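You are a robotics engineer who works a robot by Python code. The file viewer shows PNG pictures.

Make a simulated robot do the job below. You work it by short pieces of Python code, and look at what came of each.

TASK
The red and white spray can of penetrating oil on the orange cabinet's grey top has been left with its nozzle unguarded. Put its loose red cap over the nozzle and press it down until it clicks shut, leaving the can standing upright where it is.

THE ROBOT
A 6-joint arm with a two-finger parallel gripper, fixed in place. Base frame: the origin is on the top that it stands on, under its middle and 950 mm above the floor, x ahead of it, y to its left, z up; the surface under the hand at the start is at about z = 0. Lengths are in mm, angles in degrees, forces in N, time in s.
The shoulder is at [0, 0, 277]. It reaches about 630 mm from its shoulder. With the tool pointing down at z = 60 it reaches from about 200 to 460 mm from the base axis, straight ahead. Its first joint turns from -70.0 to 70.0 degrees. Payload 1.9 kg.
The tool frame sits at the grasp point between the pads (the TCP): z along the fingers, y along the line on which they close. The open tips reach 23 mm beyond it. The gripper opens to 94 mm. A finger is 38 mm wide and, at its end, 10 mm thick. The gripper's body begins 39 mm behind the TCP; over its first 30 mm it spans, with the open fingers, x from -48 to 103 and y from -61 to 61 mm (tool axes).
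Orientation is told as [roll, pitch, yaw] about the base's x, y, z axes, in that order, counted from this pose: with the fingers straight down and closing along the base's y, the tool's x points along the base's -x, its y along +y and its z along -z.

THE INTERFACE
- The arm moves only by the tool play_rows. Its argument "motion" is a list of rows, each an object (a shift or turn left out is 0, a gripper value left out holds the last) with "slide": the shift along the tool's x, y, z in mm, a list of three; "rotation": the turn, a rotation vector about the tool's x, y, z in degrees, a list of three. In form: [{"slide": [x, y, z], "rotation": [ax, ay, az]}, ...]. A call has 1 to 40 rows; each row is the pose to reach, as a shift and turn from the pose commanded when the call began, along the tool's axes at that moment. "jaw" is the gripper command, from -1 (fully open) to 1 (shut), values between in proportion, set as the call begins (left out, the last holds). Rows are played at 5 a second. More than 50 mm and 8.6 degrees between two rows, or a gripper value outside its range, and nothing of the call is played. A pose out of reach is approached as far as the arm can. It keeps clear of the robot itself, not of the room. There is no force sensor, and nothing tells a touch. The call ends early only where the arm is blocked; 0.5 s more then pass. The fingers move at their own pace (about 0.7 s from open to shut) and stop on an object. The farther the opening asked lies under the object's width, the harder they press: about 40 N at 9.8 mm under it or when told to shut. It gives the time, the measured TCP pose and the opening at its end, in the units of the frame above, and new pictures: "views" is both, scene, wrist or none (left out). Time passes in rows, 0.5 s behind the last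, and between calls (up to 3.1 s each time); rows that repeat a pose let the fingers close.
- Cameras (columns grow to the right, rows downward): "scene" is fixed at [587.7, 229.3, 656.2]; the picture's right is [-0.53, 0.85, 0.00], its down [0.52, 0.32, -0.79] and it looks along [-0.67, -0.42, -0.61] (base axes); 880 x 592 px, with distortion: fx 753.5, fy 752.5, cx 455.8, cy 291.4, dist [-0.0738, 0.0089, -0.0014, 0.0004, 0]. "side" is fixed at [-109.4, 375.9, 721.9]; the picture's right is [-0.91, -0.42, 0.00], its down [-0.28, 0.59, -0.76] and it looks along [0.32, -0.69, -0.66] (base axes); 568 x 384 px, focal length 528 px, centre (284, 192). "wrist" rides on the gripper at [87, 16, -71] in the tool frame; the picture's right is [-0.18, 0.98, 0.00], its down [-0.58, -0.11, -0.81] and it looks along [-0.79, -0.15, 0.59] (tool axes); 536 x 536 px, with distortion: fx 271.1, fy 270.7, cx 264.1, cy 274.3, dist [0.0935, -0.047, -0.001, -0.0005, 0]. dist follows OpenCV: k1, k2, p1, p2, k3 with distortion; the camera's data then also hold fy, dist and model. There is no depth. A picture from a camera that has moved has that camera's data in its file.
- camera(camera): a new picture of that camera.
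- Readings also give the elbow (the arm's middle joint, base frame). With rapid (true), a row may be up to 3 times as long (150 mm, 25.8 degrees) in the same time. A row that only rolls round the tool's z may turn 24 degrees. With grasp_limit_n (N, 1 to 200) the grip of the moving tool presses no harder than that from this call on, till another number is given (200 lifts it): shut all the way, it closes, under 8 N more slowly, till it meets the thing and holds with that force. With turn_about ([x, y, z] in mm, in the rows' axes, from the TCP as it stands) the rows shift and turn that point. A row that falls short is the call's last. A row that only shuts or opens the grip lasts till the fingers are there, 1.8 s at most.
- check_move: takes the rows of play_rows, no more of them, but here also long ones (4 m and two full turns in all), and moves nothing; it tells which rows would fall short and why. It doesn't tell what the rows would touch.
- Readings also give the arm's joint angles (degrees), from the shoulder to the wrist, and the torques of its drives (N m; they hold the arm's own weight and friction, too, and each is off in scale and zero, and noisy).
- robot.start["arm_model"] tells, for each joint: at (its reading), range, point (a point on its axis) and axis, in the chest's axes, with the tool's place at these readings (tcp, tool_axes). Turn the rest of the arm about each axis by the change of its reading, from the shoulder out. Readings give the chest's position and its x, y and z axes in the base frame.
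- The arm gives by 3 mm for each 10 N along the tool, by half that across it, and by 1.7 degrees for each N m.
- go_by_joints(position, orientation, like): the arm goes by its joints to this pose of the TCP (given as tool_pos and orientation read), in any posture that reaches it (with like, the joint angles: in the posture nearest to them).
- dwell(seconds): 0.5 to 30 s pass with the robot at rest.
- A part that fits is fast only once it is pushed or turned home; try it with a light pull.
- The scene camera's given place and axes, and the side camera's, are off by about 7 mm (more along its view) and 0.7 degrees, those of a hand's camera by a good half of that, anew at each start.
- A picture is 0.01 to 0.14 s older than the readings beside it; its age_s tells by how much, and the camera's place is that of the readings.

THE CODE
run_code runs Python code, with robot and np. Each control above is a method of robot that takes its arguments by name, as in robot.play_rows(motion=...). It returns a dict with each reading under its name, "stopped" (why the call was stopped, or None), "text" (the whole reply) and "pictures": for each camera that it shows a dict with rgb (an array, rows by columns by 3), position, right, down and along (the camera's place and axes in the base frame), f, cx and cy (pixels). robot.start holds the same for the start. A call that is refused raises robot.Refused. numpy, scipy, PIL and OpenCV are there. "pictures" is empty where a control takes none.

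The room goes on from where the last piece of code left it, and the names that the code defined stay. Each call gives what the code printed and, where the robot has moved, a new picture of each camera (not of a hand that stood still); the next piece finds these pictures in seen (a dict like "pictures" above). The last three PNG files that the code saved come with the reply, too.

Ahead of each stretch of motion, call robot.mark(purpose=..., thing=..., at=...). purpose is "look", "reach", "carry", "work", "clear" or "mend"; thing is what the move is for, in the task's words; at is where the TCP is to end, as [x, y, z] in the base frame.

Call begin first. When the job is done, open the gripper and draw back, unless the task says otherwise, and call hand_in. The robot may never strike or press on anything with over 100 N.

Request:
begin()

```text
The code runs in /workdir/runs/start0.
time_s: 0.0
tool_pos: [209.4, -166.5, 400.1]
orientation: [-0.1, -0.2, -0.2]
gripper_width: 94.1
joint angles: [38.4, 9.5, 0.0, 76.1, -38.6, 115.8, -76.9]
joint torques: [-0.01, -4.68, 0.07, -2.79, -0.07, 0.0, 0.06]
elbow: [52.4, -39.3, 525.4]
chest position: [0.8, 0.6, 277.5]
chest axes: [[1.0, 0.0002, 0.0], [-0.0002, 1.0, 0.0], [0.0, 0.0, 1.0]]
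at 0 s; pictures: scene, wrist, side
```

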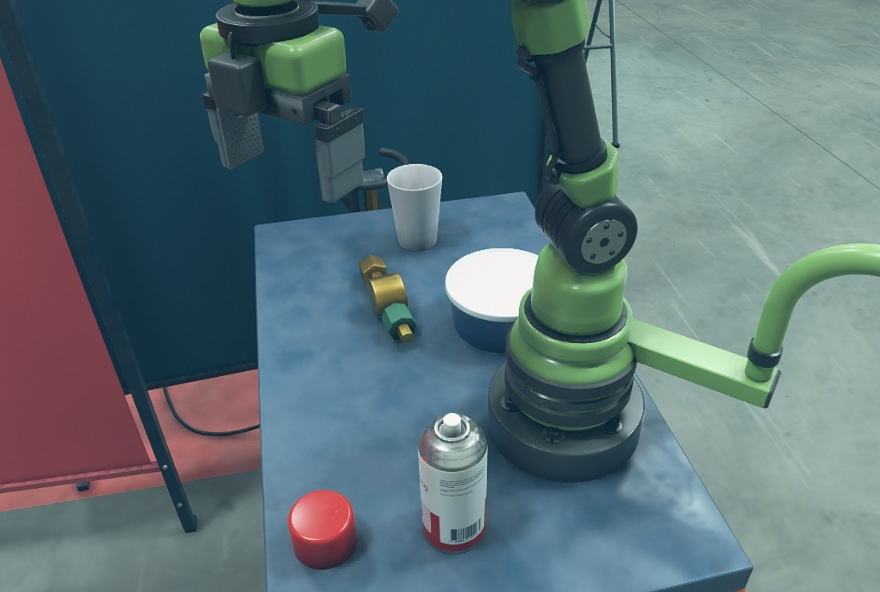

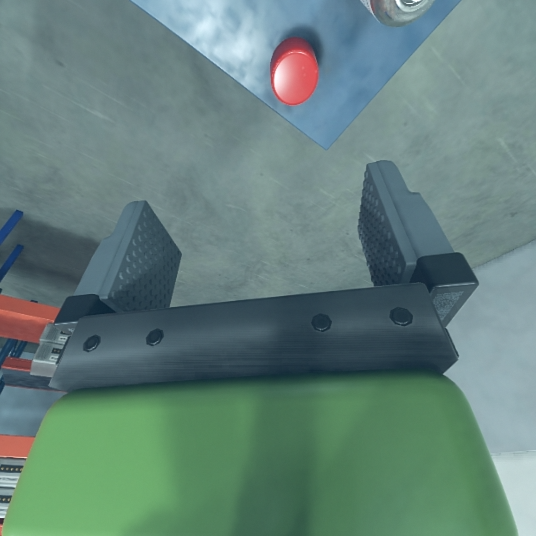

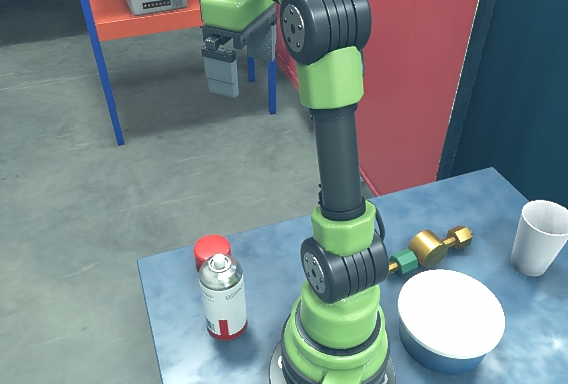

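```python
import numpy as np, cv2, json
from PIL import Image
s=robot.start
for k,v in s.items():
    if k!='pictures': print(k, v)
for k,p in s['pictures'].items():
    print(k,{a:b for a,b in p.items() if a!='rgb'})
def crop(rgb,box,sc,name):
    x0,y0,x1,y1=box
    im=cv2.resize(rgb[y0:y1,x0:x1],None,fx=sc,fy=sc,interpolation=cv2.INTER_CUBIC)
    Image.fromarray(im).save(name)
crop(s['pictures']['scene']['rgb'],(270,390,510,590),5,'a.png')
crop(s['pictures']['side']['rgb'],(170,220,280,350),8,'b.png')
crop(s['pictures']['wrist']['rgb'],(240,0,460,160),5,'c.png')
```

```text
stopped None
text time_s: 0.0
tool_pos: [209.4, -166.5, 400.1]
orientation: [-0.1, -0.2, -0.2]
gripper_width: 94.1
joint angles: [38.4, 9.5, 0.0, 76.1, -38.6, 115.8, -76.9]
joint torques: [-0.01, -4.68, 0.07, -2.79, -0.07, 0.0, 0.06]
elbow: [52.4, -39.3, 525.4]
chest position: [0.8, 0.6, 277.5]
chest axes: [[1.0, 0.0002, 0.0], [-0.0002, 1.0, 0.0], [0.0, 0.0, 1.0]]
time_s 0.0
tool_pos [209.4, -166.5, 400.1]
orientation [-0.1, -0.2, -0.2]
gripper_width 94.1
joint angles [38.4, 9.5, 0.0, 76.1, -38.6, 115.8, -76.9]
joint torques [-0.01, -4.68, 0.07, -2.79, -0.07, 0.0, 0.06]
elbow [52.4, -39.3, 525.4]
chest position [0.8, 0.6, 277.5]
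chest axes [[1.0, 0.0002, 0.0], [-0.0002, 1.0, 0.0], [0.0, 0.0, 1.0]]
arm_model {'at': [38.45, 9.46, 0.0, 76.07, -38.57, 115.82, -76.94], 'range': [[-68.0, 68.0], [-84.0, 118.0], [0.0, 0.0], [2.0, 147.0], [-164.0, 164.0], [-164.0, 164.0], [-172.0, 172.0]], 'point': [[0.0, 0.0, -107.0], [0.0, 0.0, 0.0], [9.9, -7.9, 76.2], [52.0, -41.2, 250.1], [101.0, -80.2, 279.4], [208.5, -165.5, 290.1], [208.6, -165.6, 230.1]], 'axis': [[0.0, 0.0, -1.0], [0.6218, 0.7832, 0.0], [0.0, 0.0, 0.0], [0.6218, 0.7832, 0.0], [0.7808, -0.6199, 0.0779], [0.8444, 0.194, -0.4993], [0.0012, -0.0009, -1.0]], 'slides': [False, False, False, False, False, False, False], 'tcp': [208.7, -165.7, 123.1], 'tool_axes': [[-1.0, 0.0014, -0.0012], [0.0014, 1.0, -0.0009], [0.0012, -0.0009, -1.0]]}
scene {'position': array([587.7, 229.3, 656.2]), 'right': array([-0.5319,  0.8468,  0.    ]), 'down': array([ 0.5152,  0.3236, -0.7937]), 'along': array([-0.6721, -0.4221, -0.6084]), 'f': 753.5, 'cx': 455.8, 'cy': 291.4, 'fy': 752.5, 'dist': array([-0.0738,  0.0089, -0.0014,  0.0004,  0.    ]), 'model': 'radial', 'age_s': 0.058}
wrist {'position': array([ 122.3, -148.7,  469.6]), 'right': array([ 1.857e-01,  9.826e-01, -5.000e-04]), 'down': array([ 0.58  , -0.1092,  0.8073]), 'along': array([ 0.7931, -0.1502, -0.5902]), 'f': 271.1, 'cx': 264.1, 'cy': 274.3, 'fy': 270.7, 'dist': array([ 0.0935, -0.047 , -0.001 , -0.0005,  0.    ]), 'model': 'radial', 'age_s': 0.04}
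side {'position': array([-109.4,  375.9,  721.9]), 'right': array([-0.907 , -0.4211,  0.    ]), 'down': array([-0.2759,  0.5942, -0.7555]), 'along': array([ 0.3182, -0.6852, -0.6552]), 'f': 527.5, 'cx': 284.0, 'cy': 192.0, 'age_s': 0.061}
at 0 s; pictures: a.png, b.png, c.png
```

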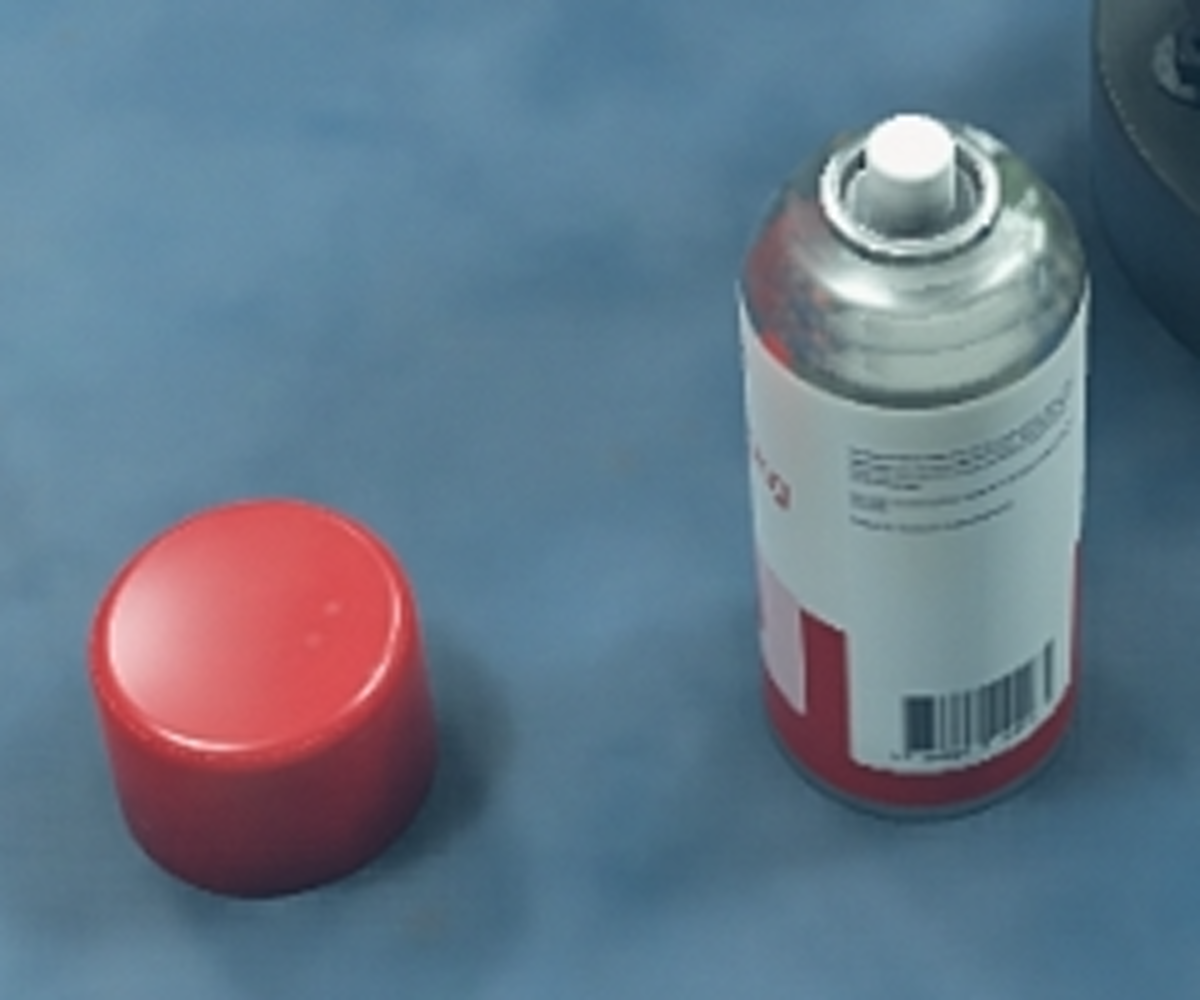

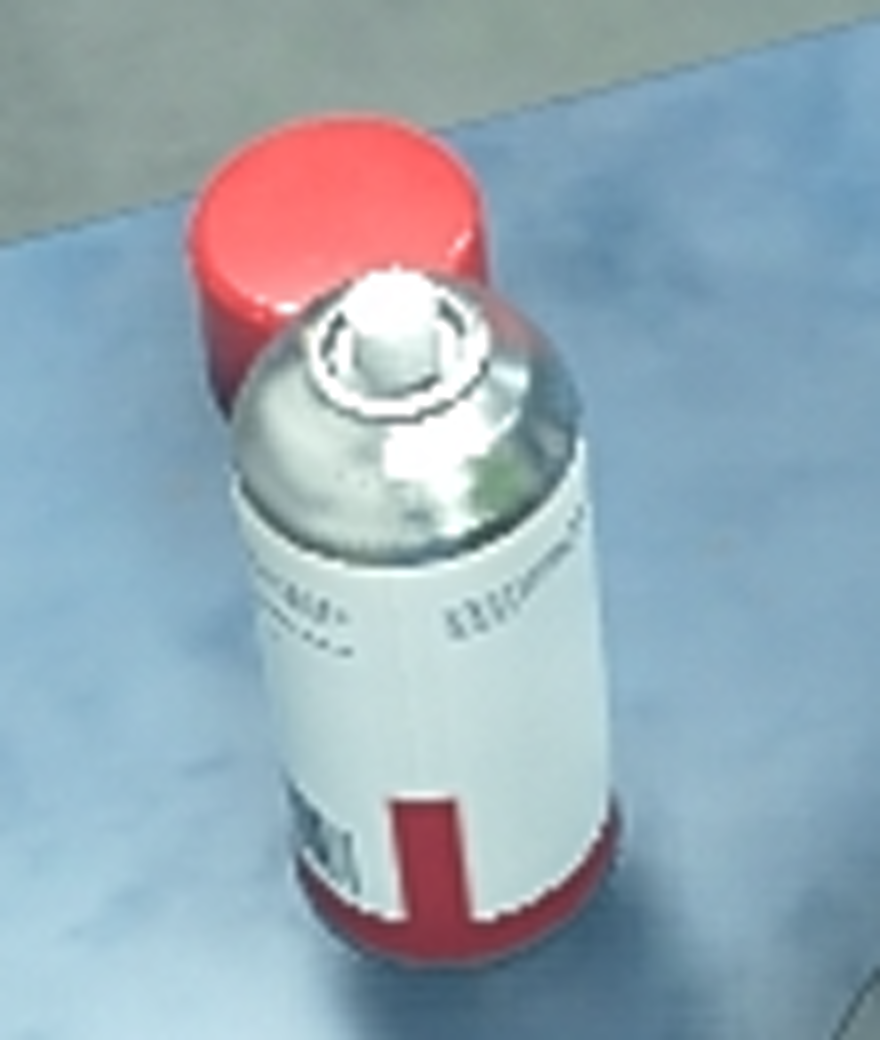

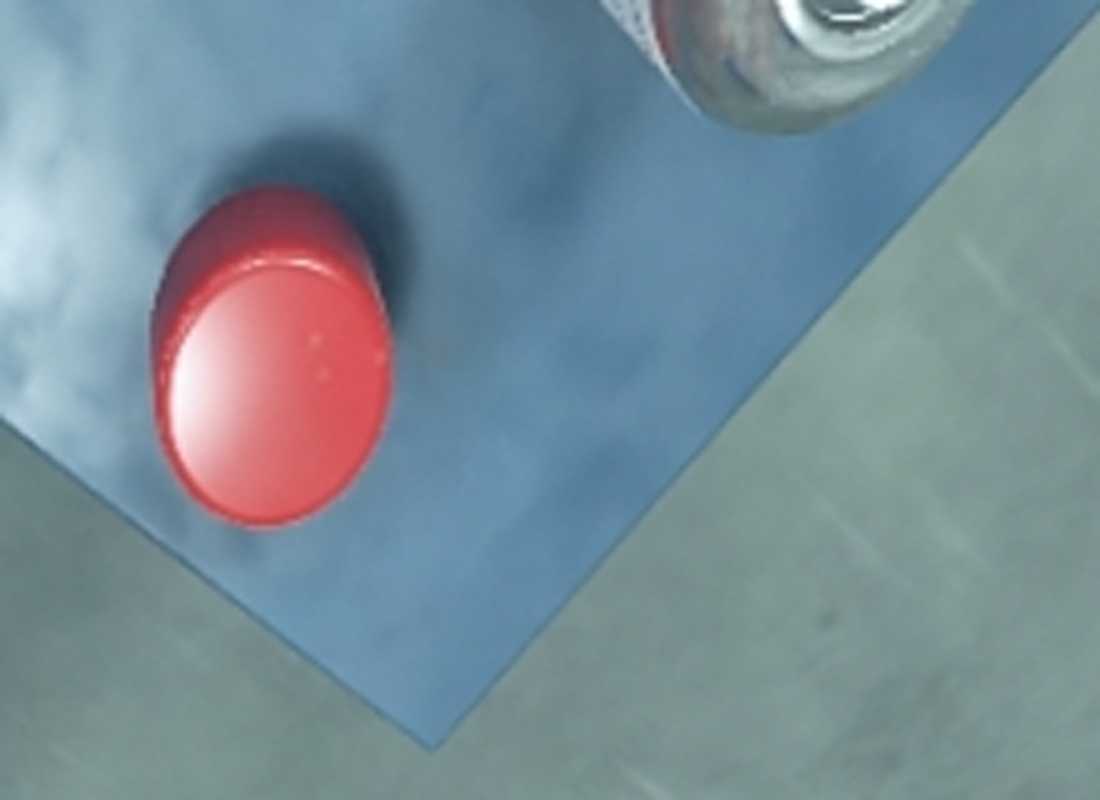

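```python
def K(p): return np.array([[p['f'],0,p['cx']],[0,p.get('fy',p['f']),p['cy']],[0,0,1.]])
def D(p): return np.array(p.get('dist',np.zeros(5)),float)
def Rm(p):
    R=np.array([p['right'],p['down'],p['along']],float)
    u,_,vt=np.linalg.svd(R); return u@vt
def ray(p,uv):
    x=cv2.undistortPointsIter(np.array(uv,float).reshape(-1,1,2),K(p),D(p),None,None,(3,100,1e-10)).reshape(-1,2)
    d=np.c_[x,np.ones(len(x))]@Rm(p)
    return d/np.linalg.norm(d,axis=1)[:,None]
def proj(p,X):
    X=np.array(X,float).reshape(-1,3)
    c=(X-p['position'])@Rm(p).T
    return cv2.projectPoints(c,np.zeros(3),np.zeros(3),K(p),D(p))[0].reshape(-1,2)
def onz(p,uv,z):
    d=ray(p,uv); t=(z-p['position'][2])/d[:,2]
    return p['position']+d*t[:,None]
def tri(obs):
    A=np.zeros((3,3));b=np.zeros(3)
    for p,uv in obs:
        d=ray(p,uv)[0]; M=np.eye(3)-np.outer(d,d); A+=M;b+=M@p['position']
    X=np.linalg.solve(A,b)
    return X,[np.round(proj(p,X)[0]-uv,1) for p,uv in obs]
P=s['pictures']; sc,sd,wr=P['scene'],P['side'],P['wrist']
def un(box,scl,uv): return np.array([box[0]+(uv[0]+.5)/scl-.5, box[1]+(uv[1]+.5)/scl-.5])
capT=[(sc,un((270,390),5,(253,628))),(sd,un((170,220),8,(335,215))),(wr,un((240,0),5,(277,392)))]
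print(tri(capT)); print(tri(capT[:2])); print(tri([capT[0],capT[2]]))
noz=[(sc,un((270,390),5,(910,146))),(sd,un((170,220),8,(392,300)))]
print(tri(noz))
print('corner',tri([(sd,(137.5,259.5)),(wr,un((240,0),5,(433,750)))]), onz(sd,(137.5,259.5),0), onz(wr,un((240,0),5,(433,750)),0))
print('corner2',tri([(sd,(492.5,167.5)),(sc,(254.5,225))]),onz(sd,(492.5,167.5),0),onz(sc,(254.5,225),0))
print(onz(sc,[un((270,390),5,(920,820)),un((270,390),5,(250,897))],0))
```

```text
(array([ 275.02997885, -135.57421981,   37.85750516]), [array([ -8.2, -10.9]), array([-3.8,  6.7]), array([0.2, 0.1])])
(array([ 275.1083352 , -135.20940825,   38.25908134]), [array([ -8., -11.]), array([-3.9,  6.7])])
(array([ 276.50982171, -131.73022592,   25.02239657]), [array([-4.6, -0.3]), array([ 2.5, -3.2])])
(array([189.32518292, -33.70492389, 155.56764078]), [array([-7.7, -9.9]), array([-4.1,  7. ])])
corner (array([398.51750226, -91.09103372,   8.80325032]), [array([-0.3, -0.2]), array([-0.1, -0.4])]) [[404.07195745 -96.72510482   0.        ]] [[404.48091992 -89.88085085   0.        ]]
corner2 (array([-140.00884368, -636.783993  ,  -11.08619665]), [array([-2.7,  6.6]), array([-4.4, -8.2])]) [[-141.43229983 -647.76294681    0.        ]] [[-113.35260364 -598.08551685    0.        ]]
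[[ 226.23121485   -0.34426551    0.        ]
 [ 311.04409846 -101.3695568     0.        ]]
at 0 s; pictures: none, as the robot has not moved
```

```python
crop(sc['rgb'],(180,0,420,220),5,'a.png')
crop(sc['rgb'],(460,280,780,592),4,'b.png')
crop(sd['rgb'],(180,0,320,120),8,'c.png')
import os
print(os.listdir('.'))
```

```text
['now.json', '.link', '.new', 'a.png', '.mark', 'c.png', '.shown', 'printed.txt', 'pics', 'b.png']
at 0 s; pictures: a.png, b.png, c.png
```

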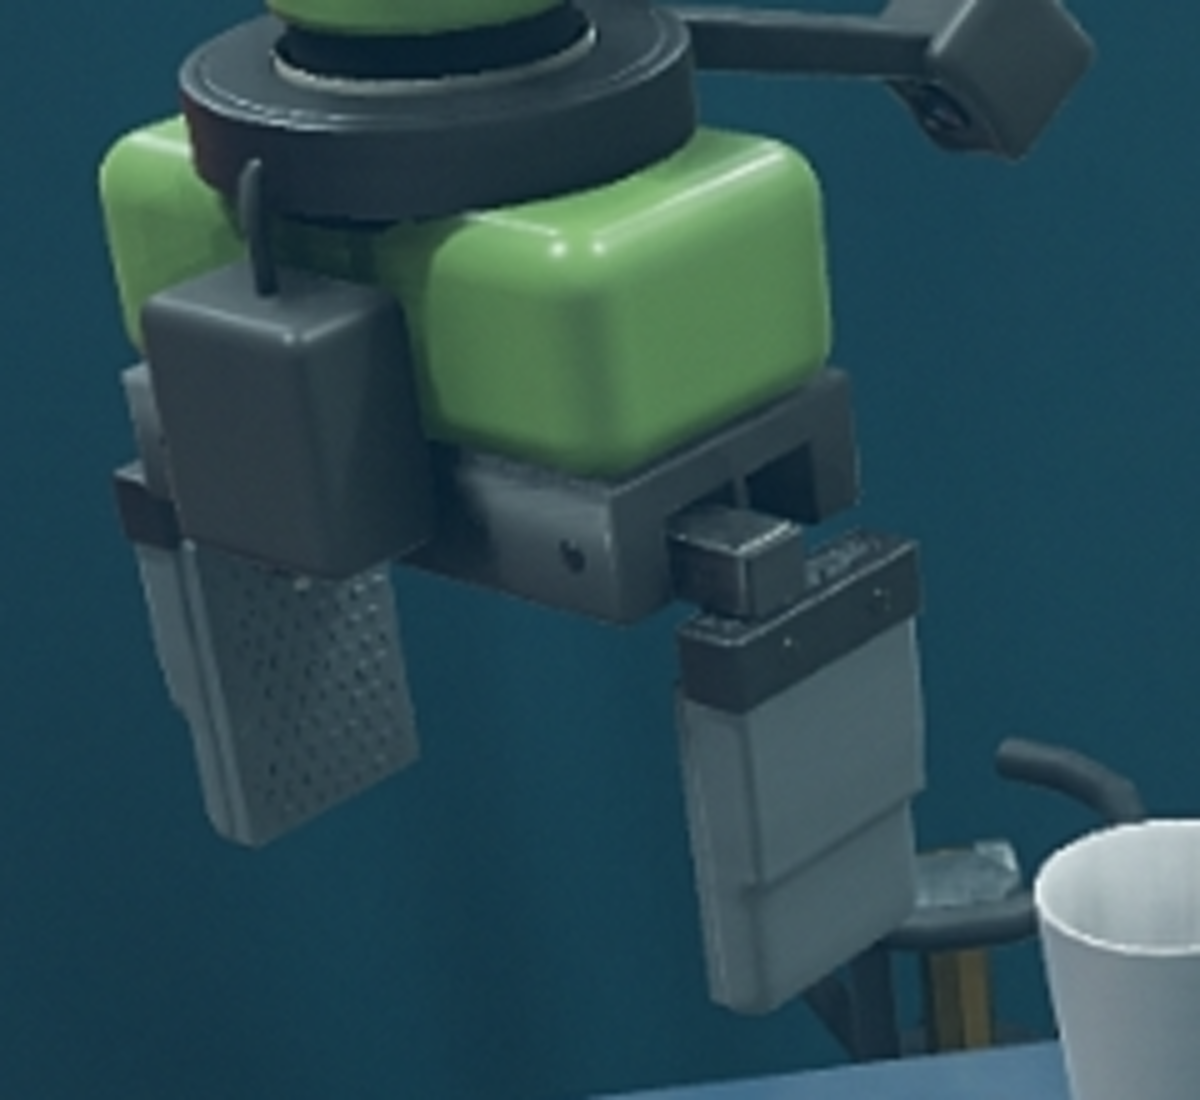

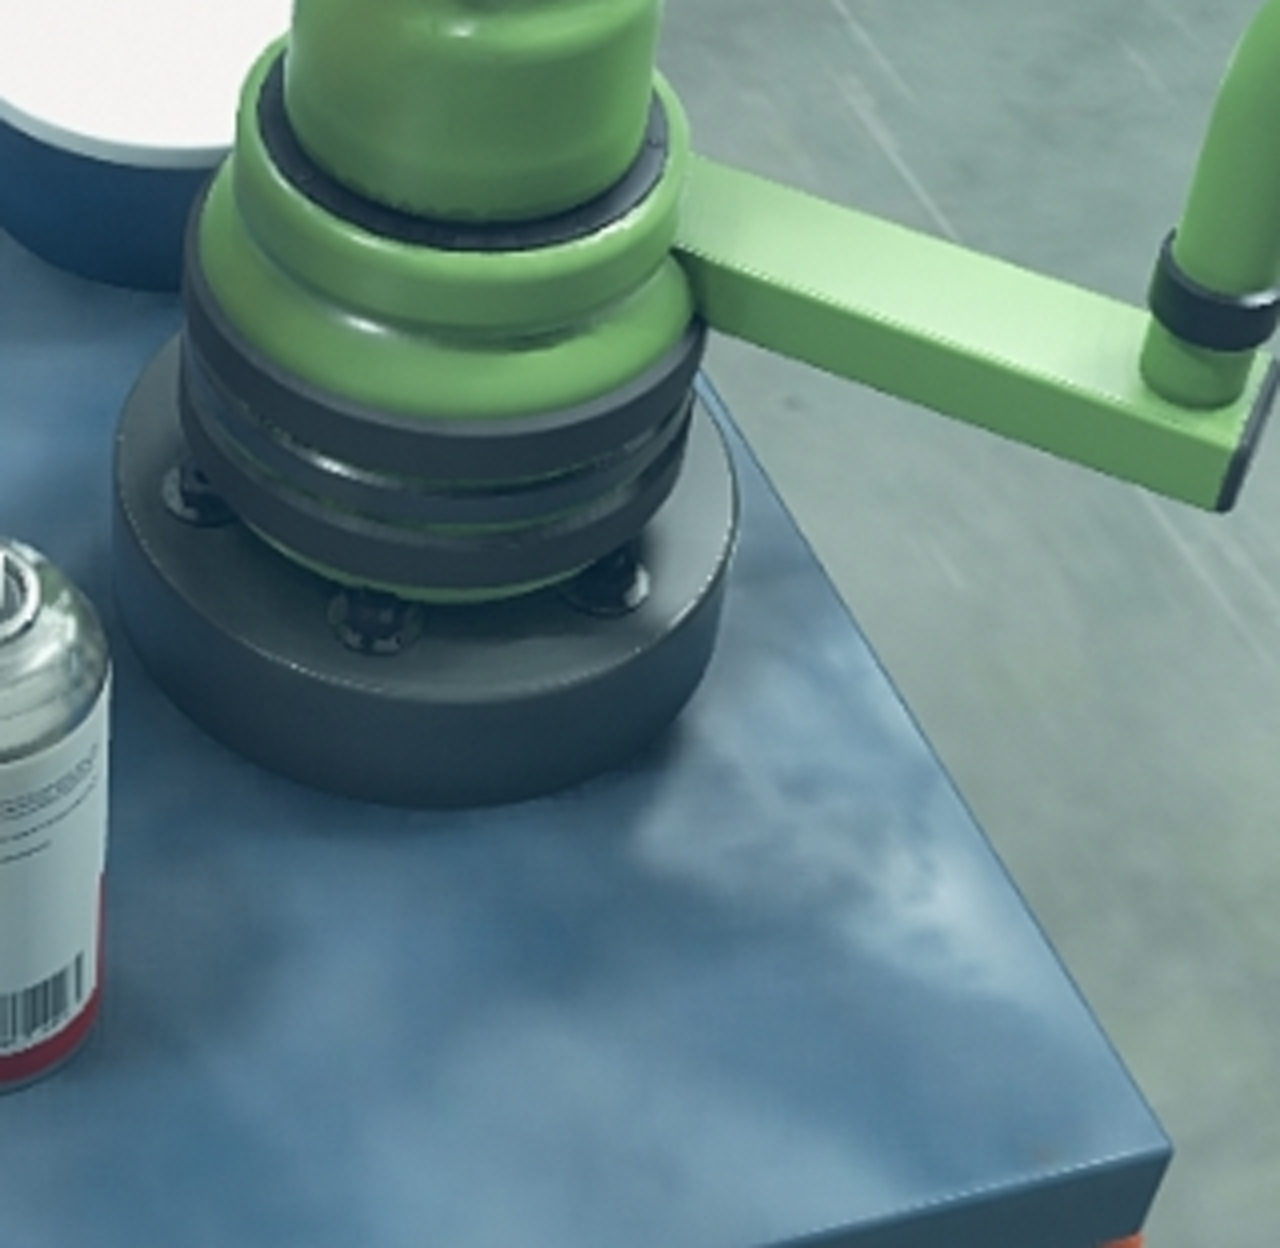

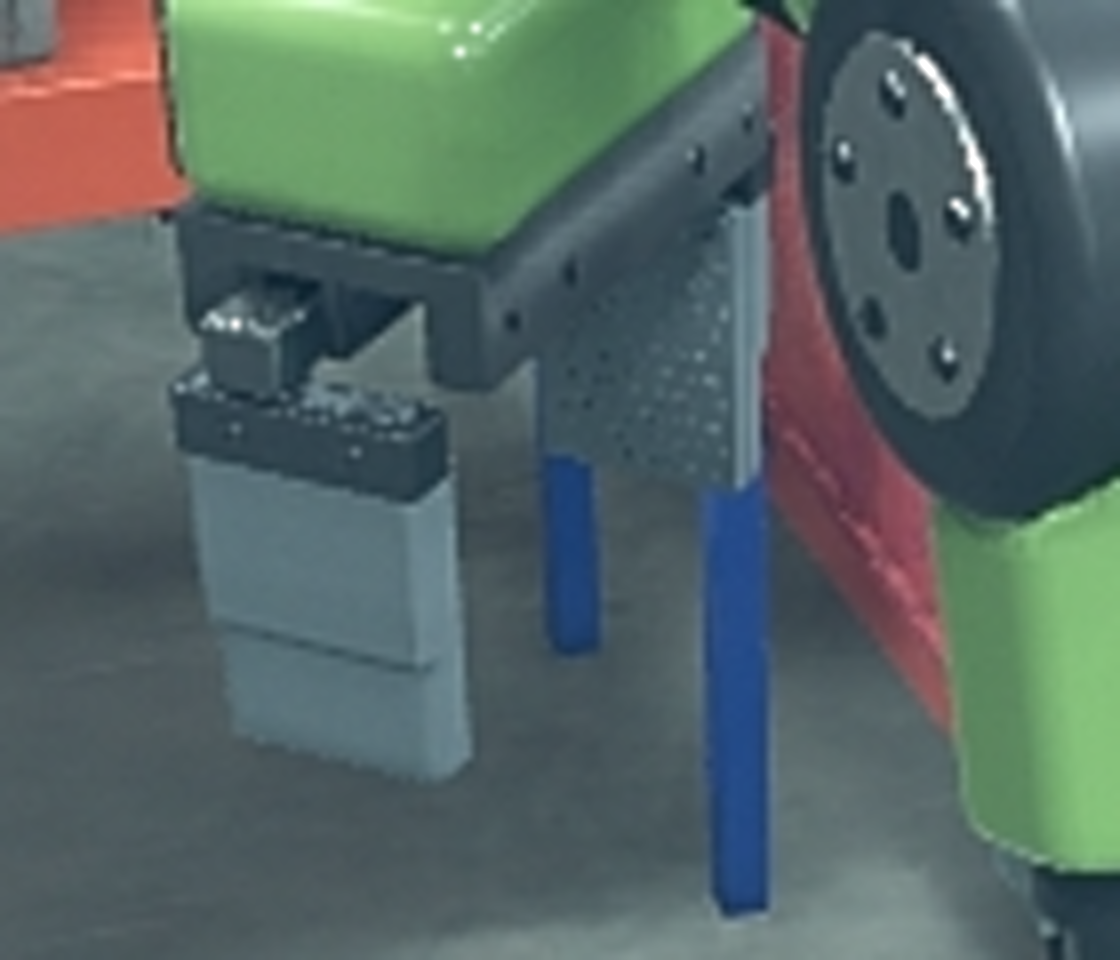

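```python
from scipy.spatial.transform import Rotation as Rot
R0=np.diag([-1.,1,-1])
def toolR(o): return Rot.from_euler('xyz',o,degrees=True).as_matrix()@R0
def view(p,box,scl,name,pts=(),lines=(),gain=1.0):
    x0,y0,x1,y1=box
    im=cv2.resize(p['rgb'][y0:y1,x0:x1],None,fx=scl,fy=scl,interpolation=cv2.INTER_CUBIC)
    im=np.clip(im.astype(float)*gain,0,255).astype(np.uint8).copy()
    f=lambda uv:((np.array(uv)-[x0,y0]+.5)*scl-.5)
    for L in lines:
        q=f(proj(p,L)); cv2.polylines(im,[np.round(q*8).astype(np.int32)],False,(255,255,0),1,cv2.LINE_AA,3)
    if len(pts):
        for q in f(proj(p,pts)): cv2.circle(im,(int(round(q[0])),int(round(q[1]))),3,(255,0,255),-1)
    Image.fromarray(im).save(name)
def fingers(r):
    R=toolR(r['orientation']);t=np.array(r['tool_pos']);w=r['gripper_width']/2
    L=[]
    for sg in(1,-1):
        L.append(np.array([[19,sg*w,23],[-19,sg*w,23],[-19,sg*(w+10),23],[19,sg*(w+10),23],[19,sg*w,23],[19,sg*w,-23],[-19,sg*w,-23],[-19,sg*w,23]])@R.T+t)
    return L
view(sc,(180,40,400,220),5,'a.png',lines=fingers(s),gain=1.5)
view(sd,(180,0,320,120),8,'b.png',lines=fingers(s),gain=1.3)
view(wr,(20,130,500,400),2.5 and 3,'c.png',lines=fingers(s),gain=1.3)
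R=toolR(s['orientation']); print((wr['position']-s['tool_pos'])@R, Rm(wr)@R)
```

```text
[ 86.91847166  17.37399857 -69.83425705] [[-1.82271576e-01  9.83248057e-01 -5.75091623e-04]
 [-5.83202160e-01 -1.08583125e-01 -8.05037232e-01]
 [-7.91613740e-01 -1.46400011e-01  5.93224008e-01]]
at 0 s; pictures: a.png, b.png, c.png
```

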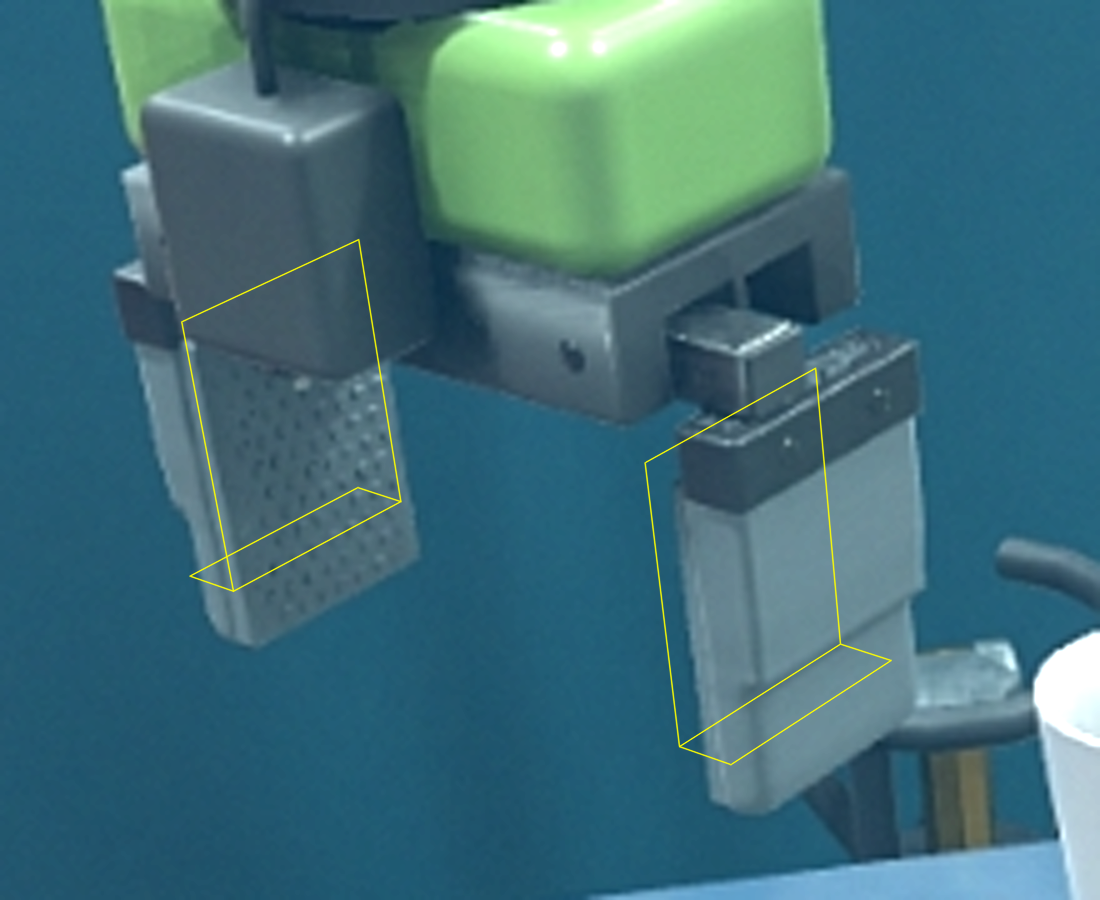

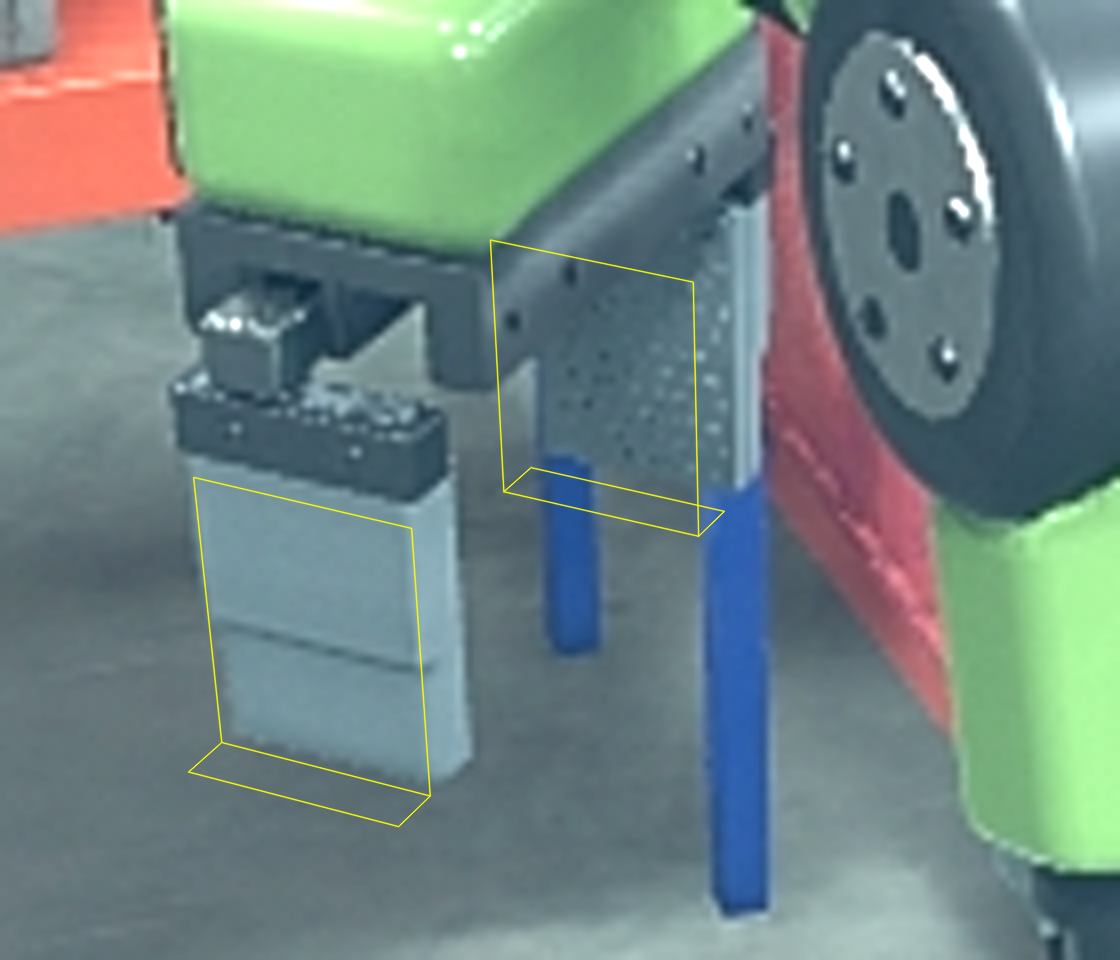

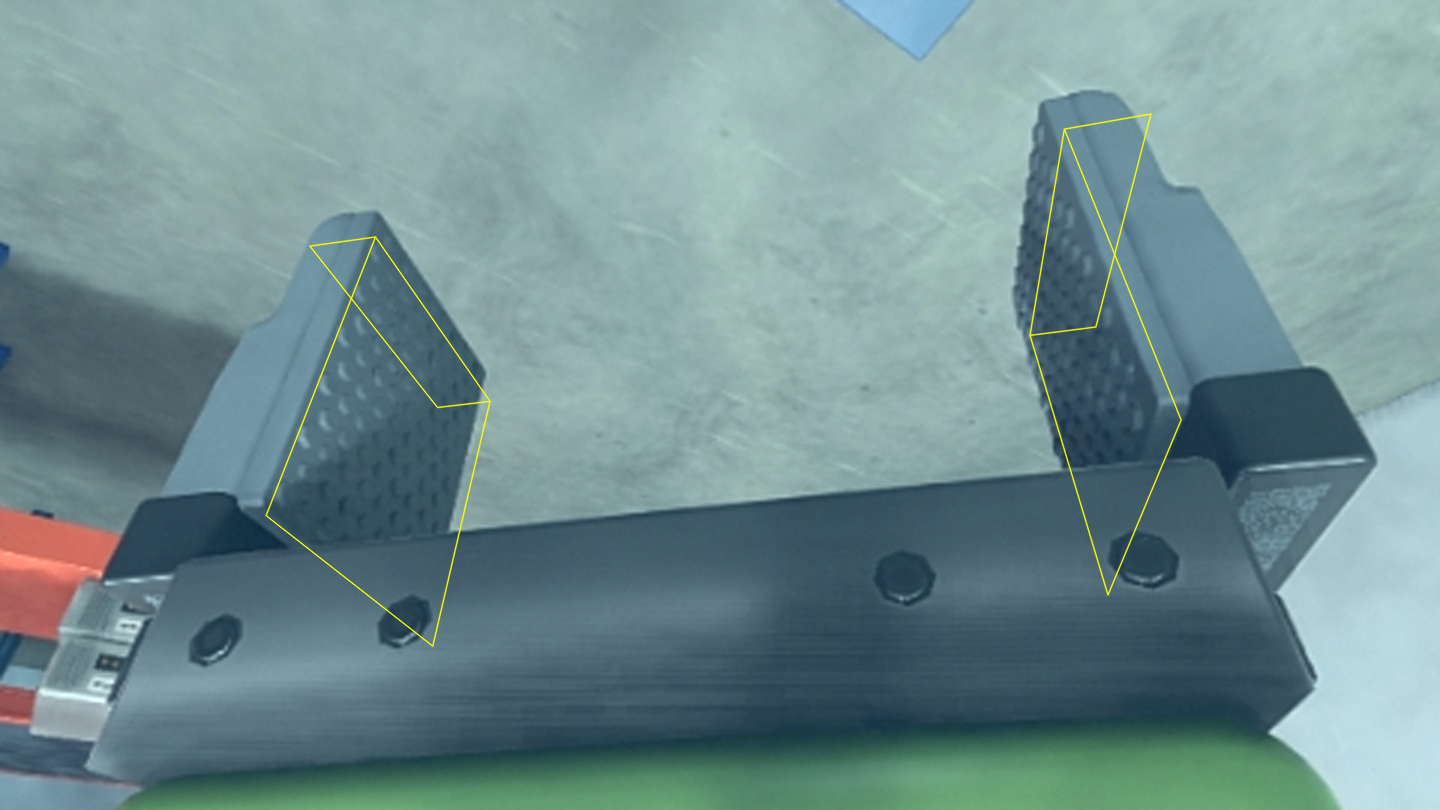

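```python
from scipy.optimize import least_squares
from scipy.ndimage import map_coordinates, gaussian_filter
def adj(p,c):
    q=dict(p); R=Rm(p)
    q['position']=p['position']+c[:3]@R
    R2=Rot.from_rotvec(np.radians(c[3:6])).as_matrix()@R
    q['right'],q['down'],q['along']=R2
    return q
def T(r,X): return np.array(X,float)@toolR(r['orientation']).T+np.array(r['tool_pos'])
fobs={'scene':[((-19,-47,23),un((180,40),5,(252,647))),((19,-47,23),un((180,40),5,(419,556))),((-19,47,23),un((180,40),5,(710,800)))],
'side':[((19,-47,23),un((180,0),8,(737,490))),((19,47,23),un((180,0),8,(472,757))),((-19,57,23),un((180,0),8,(230,737)))],
'wrist':[((19,-47,23),un((20,130),3,(377,211))),((-19,-47,23),un((20,130),3,(487,374))),((19,47,23),un((20,130),3,(1042,102))),((-19,47,23),un((20,130),3,(1014,300)))]}
pobs={'cap':{'scene':capT[0][1],'side':capT[1][1],'wrist':capT[2][1]},'noz':{'scene':noz[0][1],'side':noz[1][1]},
 'c1':{'side':np.array((137.5,259.5)),'wrist':un((240,0),5,(433,750))},'c2':{'side':np.array((492.5,167.5)),'scene':np.array((254.5,225))}}
baseb=[un((460,280),4,u) for u in [(150,690),(240,760),(340,797),(450,808),(560,790),(650,745)]]
baset=[un((460,280),4,u) for u in [(119,440),(130,525),(200,615),(295,667),(400,695),(530,690),(640,652),(715,580),(737,500)]]
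def res(x):
    C={'scene':adj(sc,x[0:6]),'side':adj(sd,x[6:12]),'wrist':adj(wr,x[12:18])}
    pts={'cap':x[18:21],'noz':x[21:24],'c1':np.r_[x[24:26],0],'c2':np.r_[x[26:28],0]}
    r=[]
    for i,(a,b) in enumerate([(5,.5),(5,.5),(3,.3)]): r+=list(x[6*i:6*i+3]/a)+list(x[6*i+3:6*i+6]/b)
    for k,L in fobs.items():
        for X,uv in L: r+=list((proj(C[k],T(s,X))[0]-uv)/1.2)
    for n,o in pobs.items():
        for k,uv in o.items(): r+=list((proj(C[k],pts[n])[0]-uv)/0.7)
    r+=list((np.linalg.norm(onz(C['scene'],baseb,0)[:,:2],axis=1)-x[28])/1.0)
    r+=list((np.linalg.norm(onz(C['scene'],baset,x[29])[:,:2],axis=1)-x[28]+1)/1.0)
    return np.array(r)
x0=np.r_[np.zeros(18),275,-135,45,190,-34,150,400,-90,-130,-620,85,40]
o=least_squares(res,x0); x=o.x
np.set_printoptions(precision=2,suppress=True,linewidth=150)
print(x[:18].reshape(3,6)); print(x[18:]); print(o.fun); print(np.sqrt(np.diag(np.linalg.inv(o.jac.T@o.jac))))
cal={'scene':x[:6],'side':x[6:12],'wrist':x[12:18]}
```

```text
[[-5.32 -2.58  5.38 -0.57  0.03 -0.47]
 [-2.57  3.08 -1.88  0.33  0.39 -0.28]
 [ 0.52  5.06 -3.73  0.   -0.29 -0.28]]
[ 275.5  -131.92   45.08  191.09  -32.03  160.18  408.79  -84.62 -134.66 -623.89   89.21   44.92]
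[-1.06 -0.52  1.08 -1.13  0.05 -0.95 -0.51  0.62 -0.38  0.65  0.78 -0.57  0.17  1.69 -1.24  0.02 -0.96 -0.93  0.36  0.19  0.39  0.03 -0.61  0.3
 -0.04  0.61  0.01 -0.18  0.1  -0.42 -0.18 -0.54  0.3   0.4  -0.04 -0.79 -0.31  1.77 -0.44 -0.35  0.17  0.86  0.34  0.19 -0.08 -0.09 -0.09  0.17
 -0.3  -0.78  0.25 -0.5   0.07 -0.18  0.06  0.15  1.72  0.6  -0.29 -0.83 -0.65  0.42 -1.25 -0.15  0.53 -0.15  0.2  -0.56  0.03  0.2   0.19]
[2.43 2.11 1.78 0.16 0.18 0.14 3.18 3.15 3.04 0.21 0.24 0.2  0.6  0.53 0.68 0.18 0.21 0.2  0.93 1.08 1.58 1.03 0.97 1.47 1.83 1.55 2.86 3.3  0.6
 0.79]
at 0 s; pictures: none, as the robot has not moved
```

```python
C0={k:adj(P[k],cal[k]) for k in P}
def circ(c,r,z,n=90):
    a=np.linspace(0,2*np.pi,n); return np.c_[c[0]+r*np.cos(a),c[1]+r*np.sin(a),np.full(n,z)]
def fitcirc(cam,uv,c):
    # radius and height for a ring about a known axis
    def f(v): return np.linalg.norm(onz(cam,uv,v[1])[:,:2]-c,axis=1)-v[0]
    return least_squares(f,[28,80]).x
U=lambda L:[un((270,390),5,u) for u in L]
canc=np.array([191.1,-32.0]);capc=np.array([275.5,-131.9])
print('label top',fitcirc(C0['scene'],U([(742,295),(762,345),(800,378),(850,400),(910,410),(980,398),(1040,365),(1075,325),(1087,285)]),canc))
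print('ring',fitcirc(C0['scene'],U([(821,185),(835,228),(870,252),(910,259),(955,249),(990,218),(1000,183),(985,150),(840,145)]),canc))
print('bottom',fitcirc(C0['scene'],U([(765,720),(800,775),(850,806),(920,820),(985,806),(1040,770),(1072,720)]),canc))
print('cap bottom',fitcirc(C0['scene'],U([(125,810),(160,862),(205,888),(255,897),(320,882),(380,845),(425,785)]),capc))
L=[circ(capc,29,0),circ(capc,29,42),circ(capc,26,45),circ(canc,29,0),circ(canc,29,117),circ(canc,14,147),circ(canc,7,160)]
view(C0['scene'],(270,390,510,590),5,'a.png',lines=L)
view(C0['side'],(170,220,280,350),8,'b.png',lines=L)
view(C0['wrist'],(240,0,460,160),5,'c.png',lines=L)
```

```text
label top [ 32.05 126.38]
ring [ 16.49 148.95]
bottom [32.55  0.84]
cap bottom [31.52  1.92]
at 0 s; pictures: a.png, b.png, c.png
```

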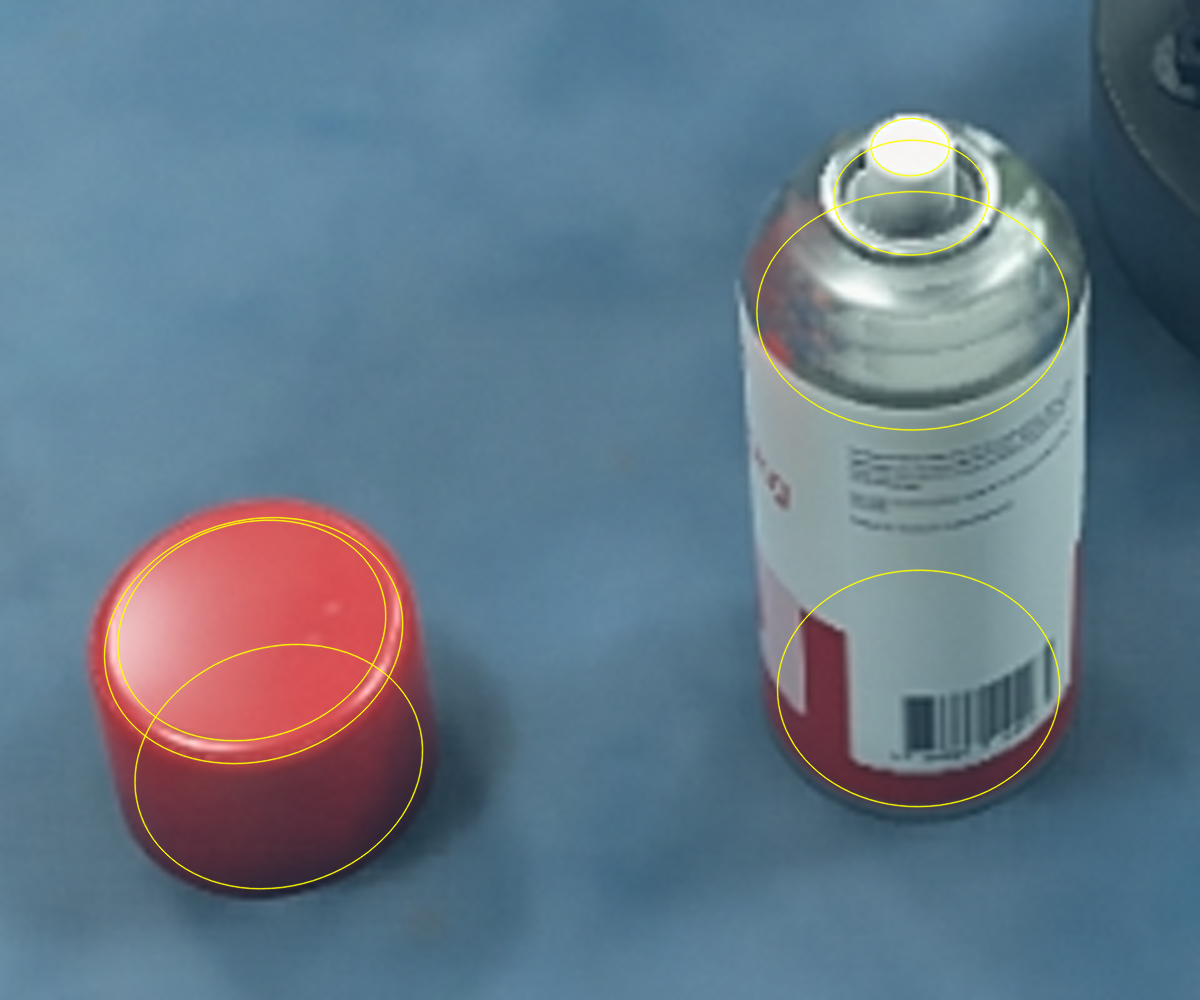

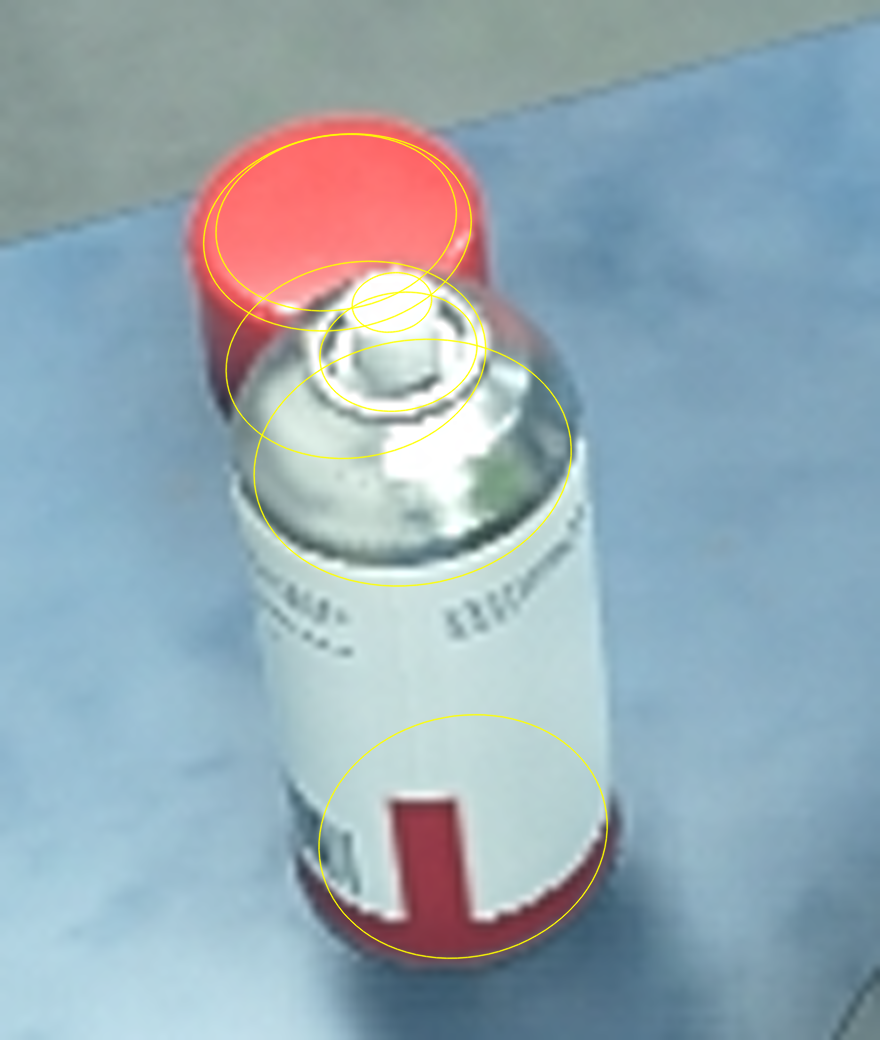

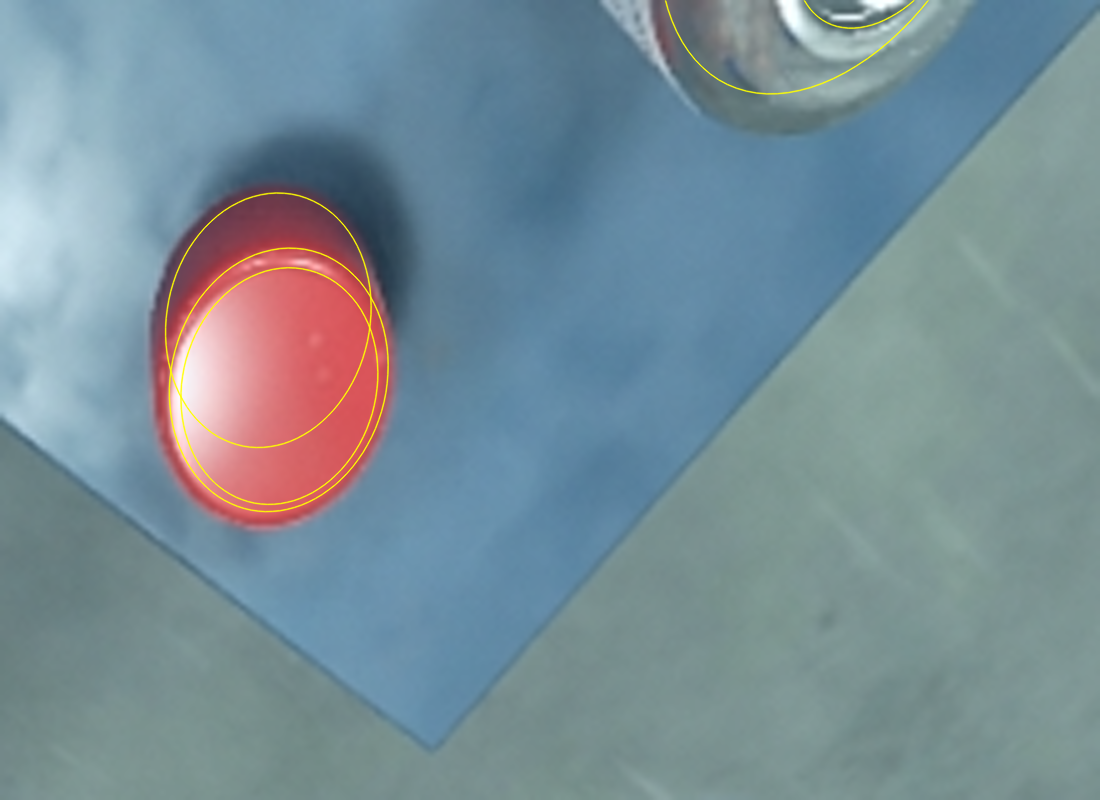

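```python
cmd={'p':np.array([209.0,-166.0,400.2]),'R':toolR([0,0,0])}
def rows_for(poses):
    out=[]
    for p,R in poses:
        out.append({'slide':[float(v) for v in cmd['R'].T@(np.array(p)-cmd['p'])],'rotation':[float(v) for v in Rot.from_matrix(cmd['R'].T@R).as_rotvec(degrees=True)]})
    return out
for yaw in (0,20):
    R=toolR([0,0,yaw])
    r=robot.check_move(motion=rows_for([((275.5,-132,90),R),((275.5,-132,32),R),((270,-127,190),R),((191,-32,210),R),((191,-32,140),R),((191,-32,260),R)]))
    print(yaw,r['text'])
```

```text
0 every row is in reach
20 every row is in reach
at 0 s; pictures: scene, wrist, side
```

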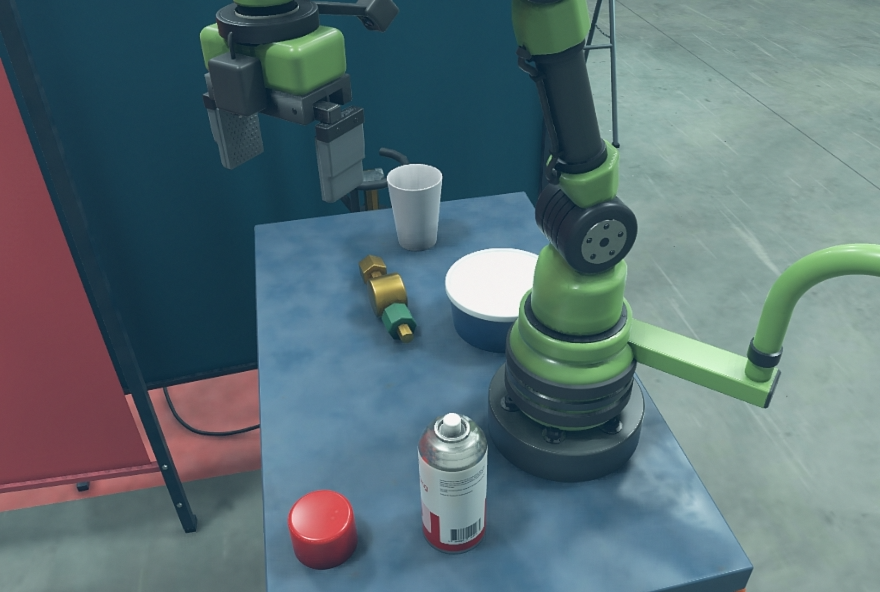

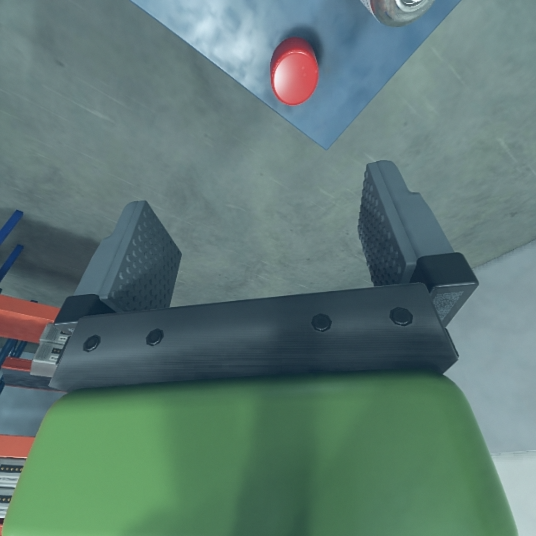

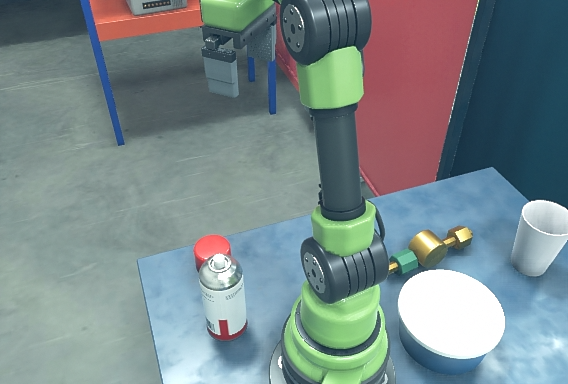

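```python
from scipy.spatial.transform import Slerp
log=[]
def bez(ctrl,t):
    c=[np.array(v,float) for v in ctrl]
    while len(c)>1: c=[(1-t)*a+t*b for a,b in zip(c[:-1],c[1:])]
    return c[0]
def path(ctrl,R1,n):
    ctrl=[cmd['p']]+list(ctrl)
    ts=np.linspace(0,1,400); pts=np.array([bez(ctrl,t) for t in ts])
    L=np.r_[0,np.cumsum(np.linalg.norm(np.diff(pts,axis=0),axis=1))]
    sl=Slerp([0,1],Rot.from_matrix([cmd['R'],R1]))
    out=[]
    for i in range(1,n+1):
        u=(1-np.cos(np.pi*i/n))/2
        p=np.array([np.interp(u*L[-1],L,pts[:,k]) for k in range(3)])
        out.append((p,sl(min(u,1)).as_matrix()))
    return out
def play(poses,**kw):
    r=robot.play_rows(motion=rows_for(poses),**kw)
    if not r['stopped']:
        cmd['p']=np.array(poses[-1][0],float);cmd['R']=poses[-1][1]
    log.append((dict(cmd),r))
    print(r['text']); print('cmd',cmd['p'],'stopped',r['stopped'])
    return r
RG=toolR([0,0,10])
robot.mark(purpose='reach',thing='red cap',at=[275.5,-132,32])
r1=play(path([(275.5,-132,260),(275.5,-132,88)],RG,12),jaw=-1,views='both')
```

```text
time_s: 2.9
tool_pos: [276.1, -132.0, 88.3]
orientation: [0.1, 0.0, 9.8]
gripper_width: 94.1
joint angles: [25.5, 47.4, 0.0, 110.4, -6.6, 25.7, -41.8]
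joint torques: [0.26, -6.19, 0.13, -1.05, 0.01, -0.07, 0.01]
elbow: [183.2, -89.7, 432.8]
joints allow a turn about the tool's z of: [210.0, -130.0]
chest position: [0.8, 0.6, 277.5]
chest axes: [[1.0, 0.0, 0.0], [0.0, 1.0, 0.0], [0.0, 0.0, 1.0]]
cmd [ 275.5 -132.    88. ] stopped None
at 3 s; pictures: scene, wrist, side
```

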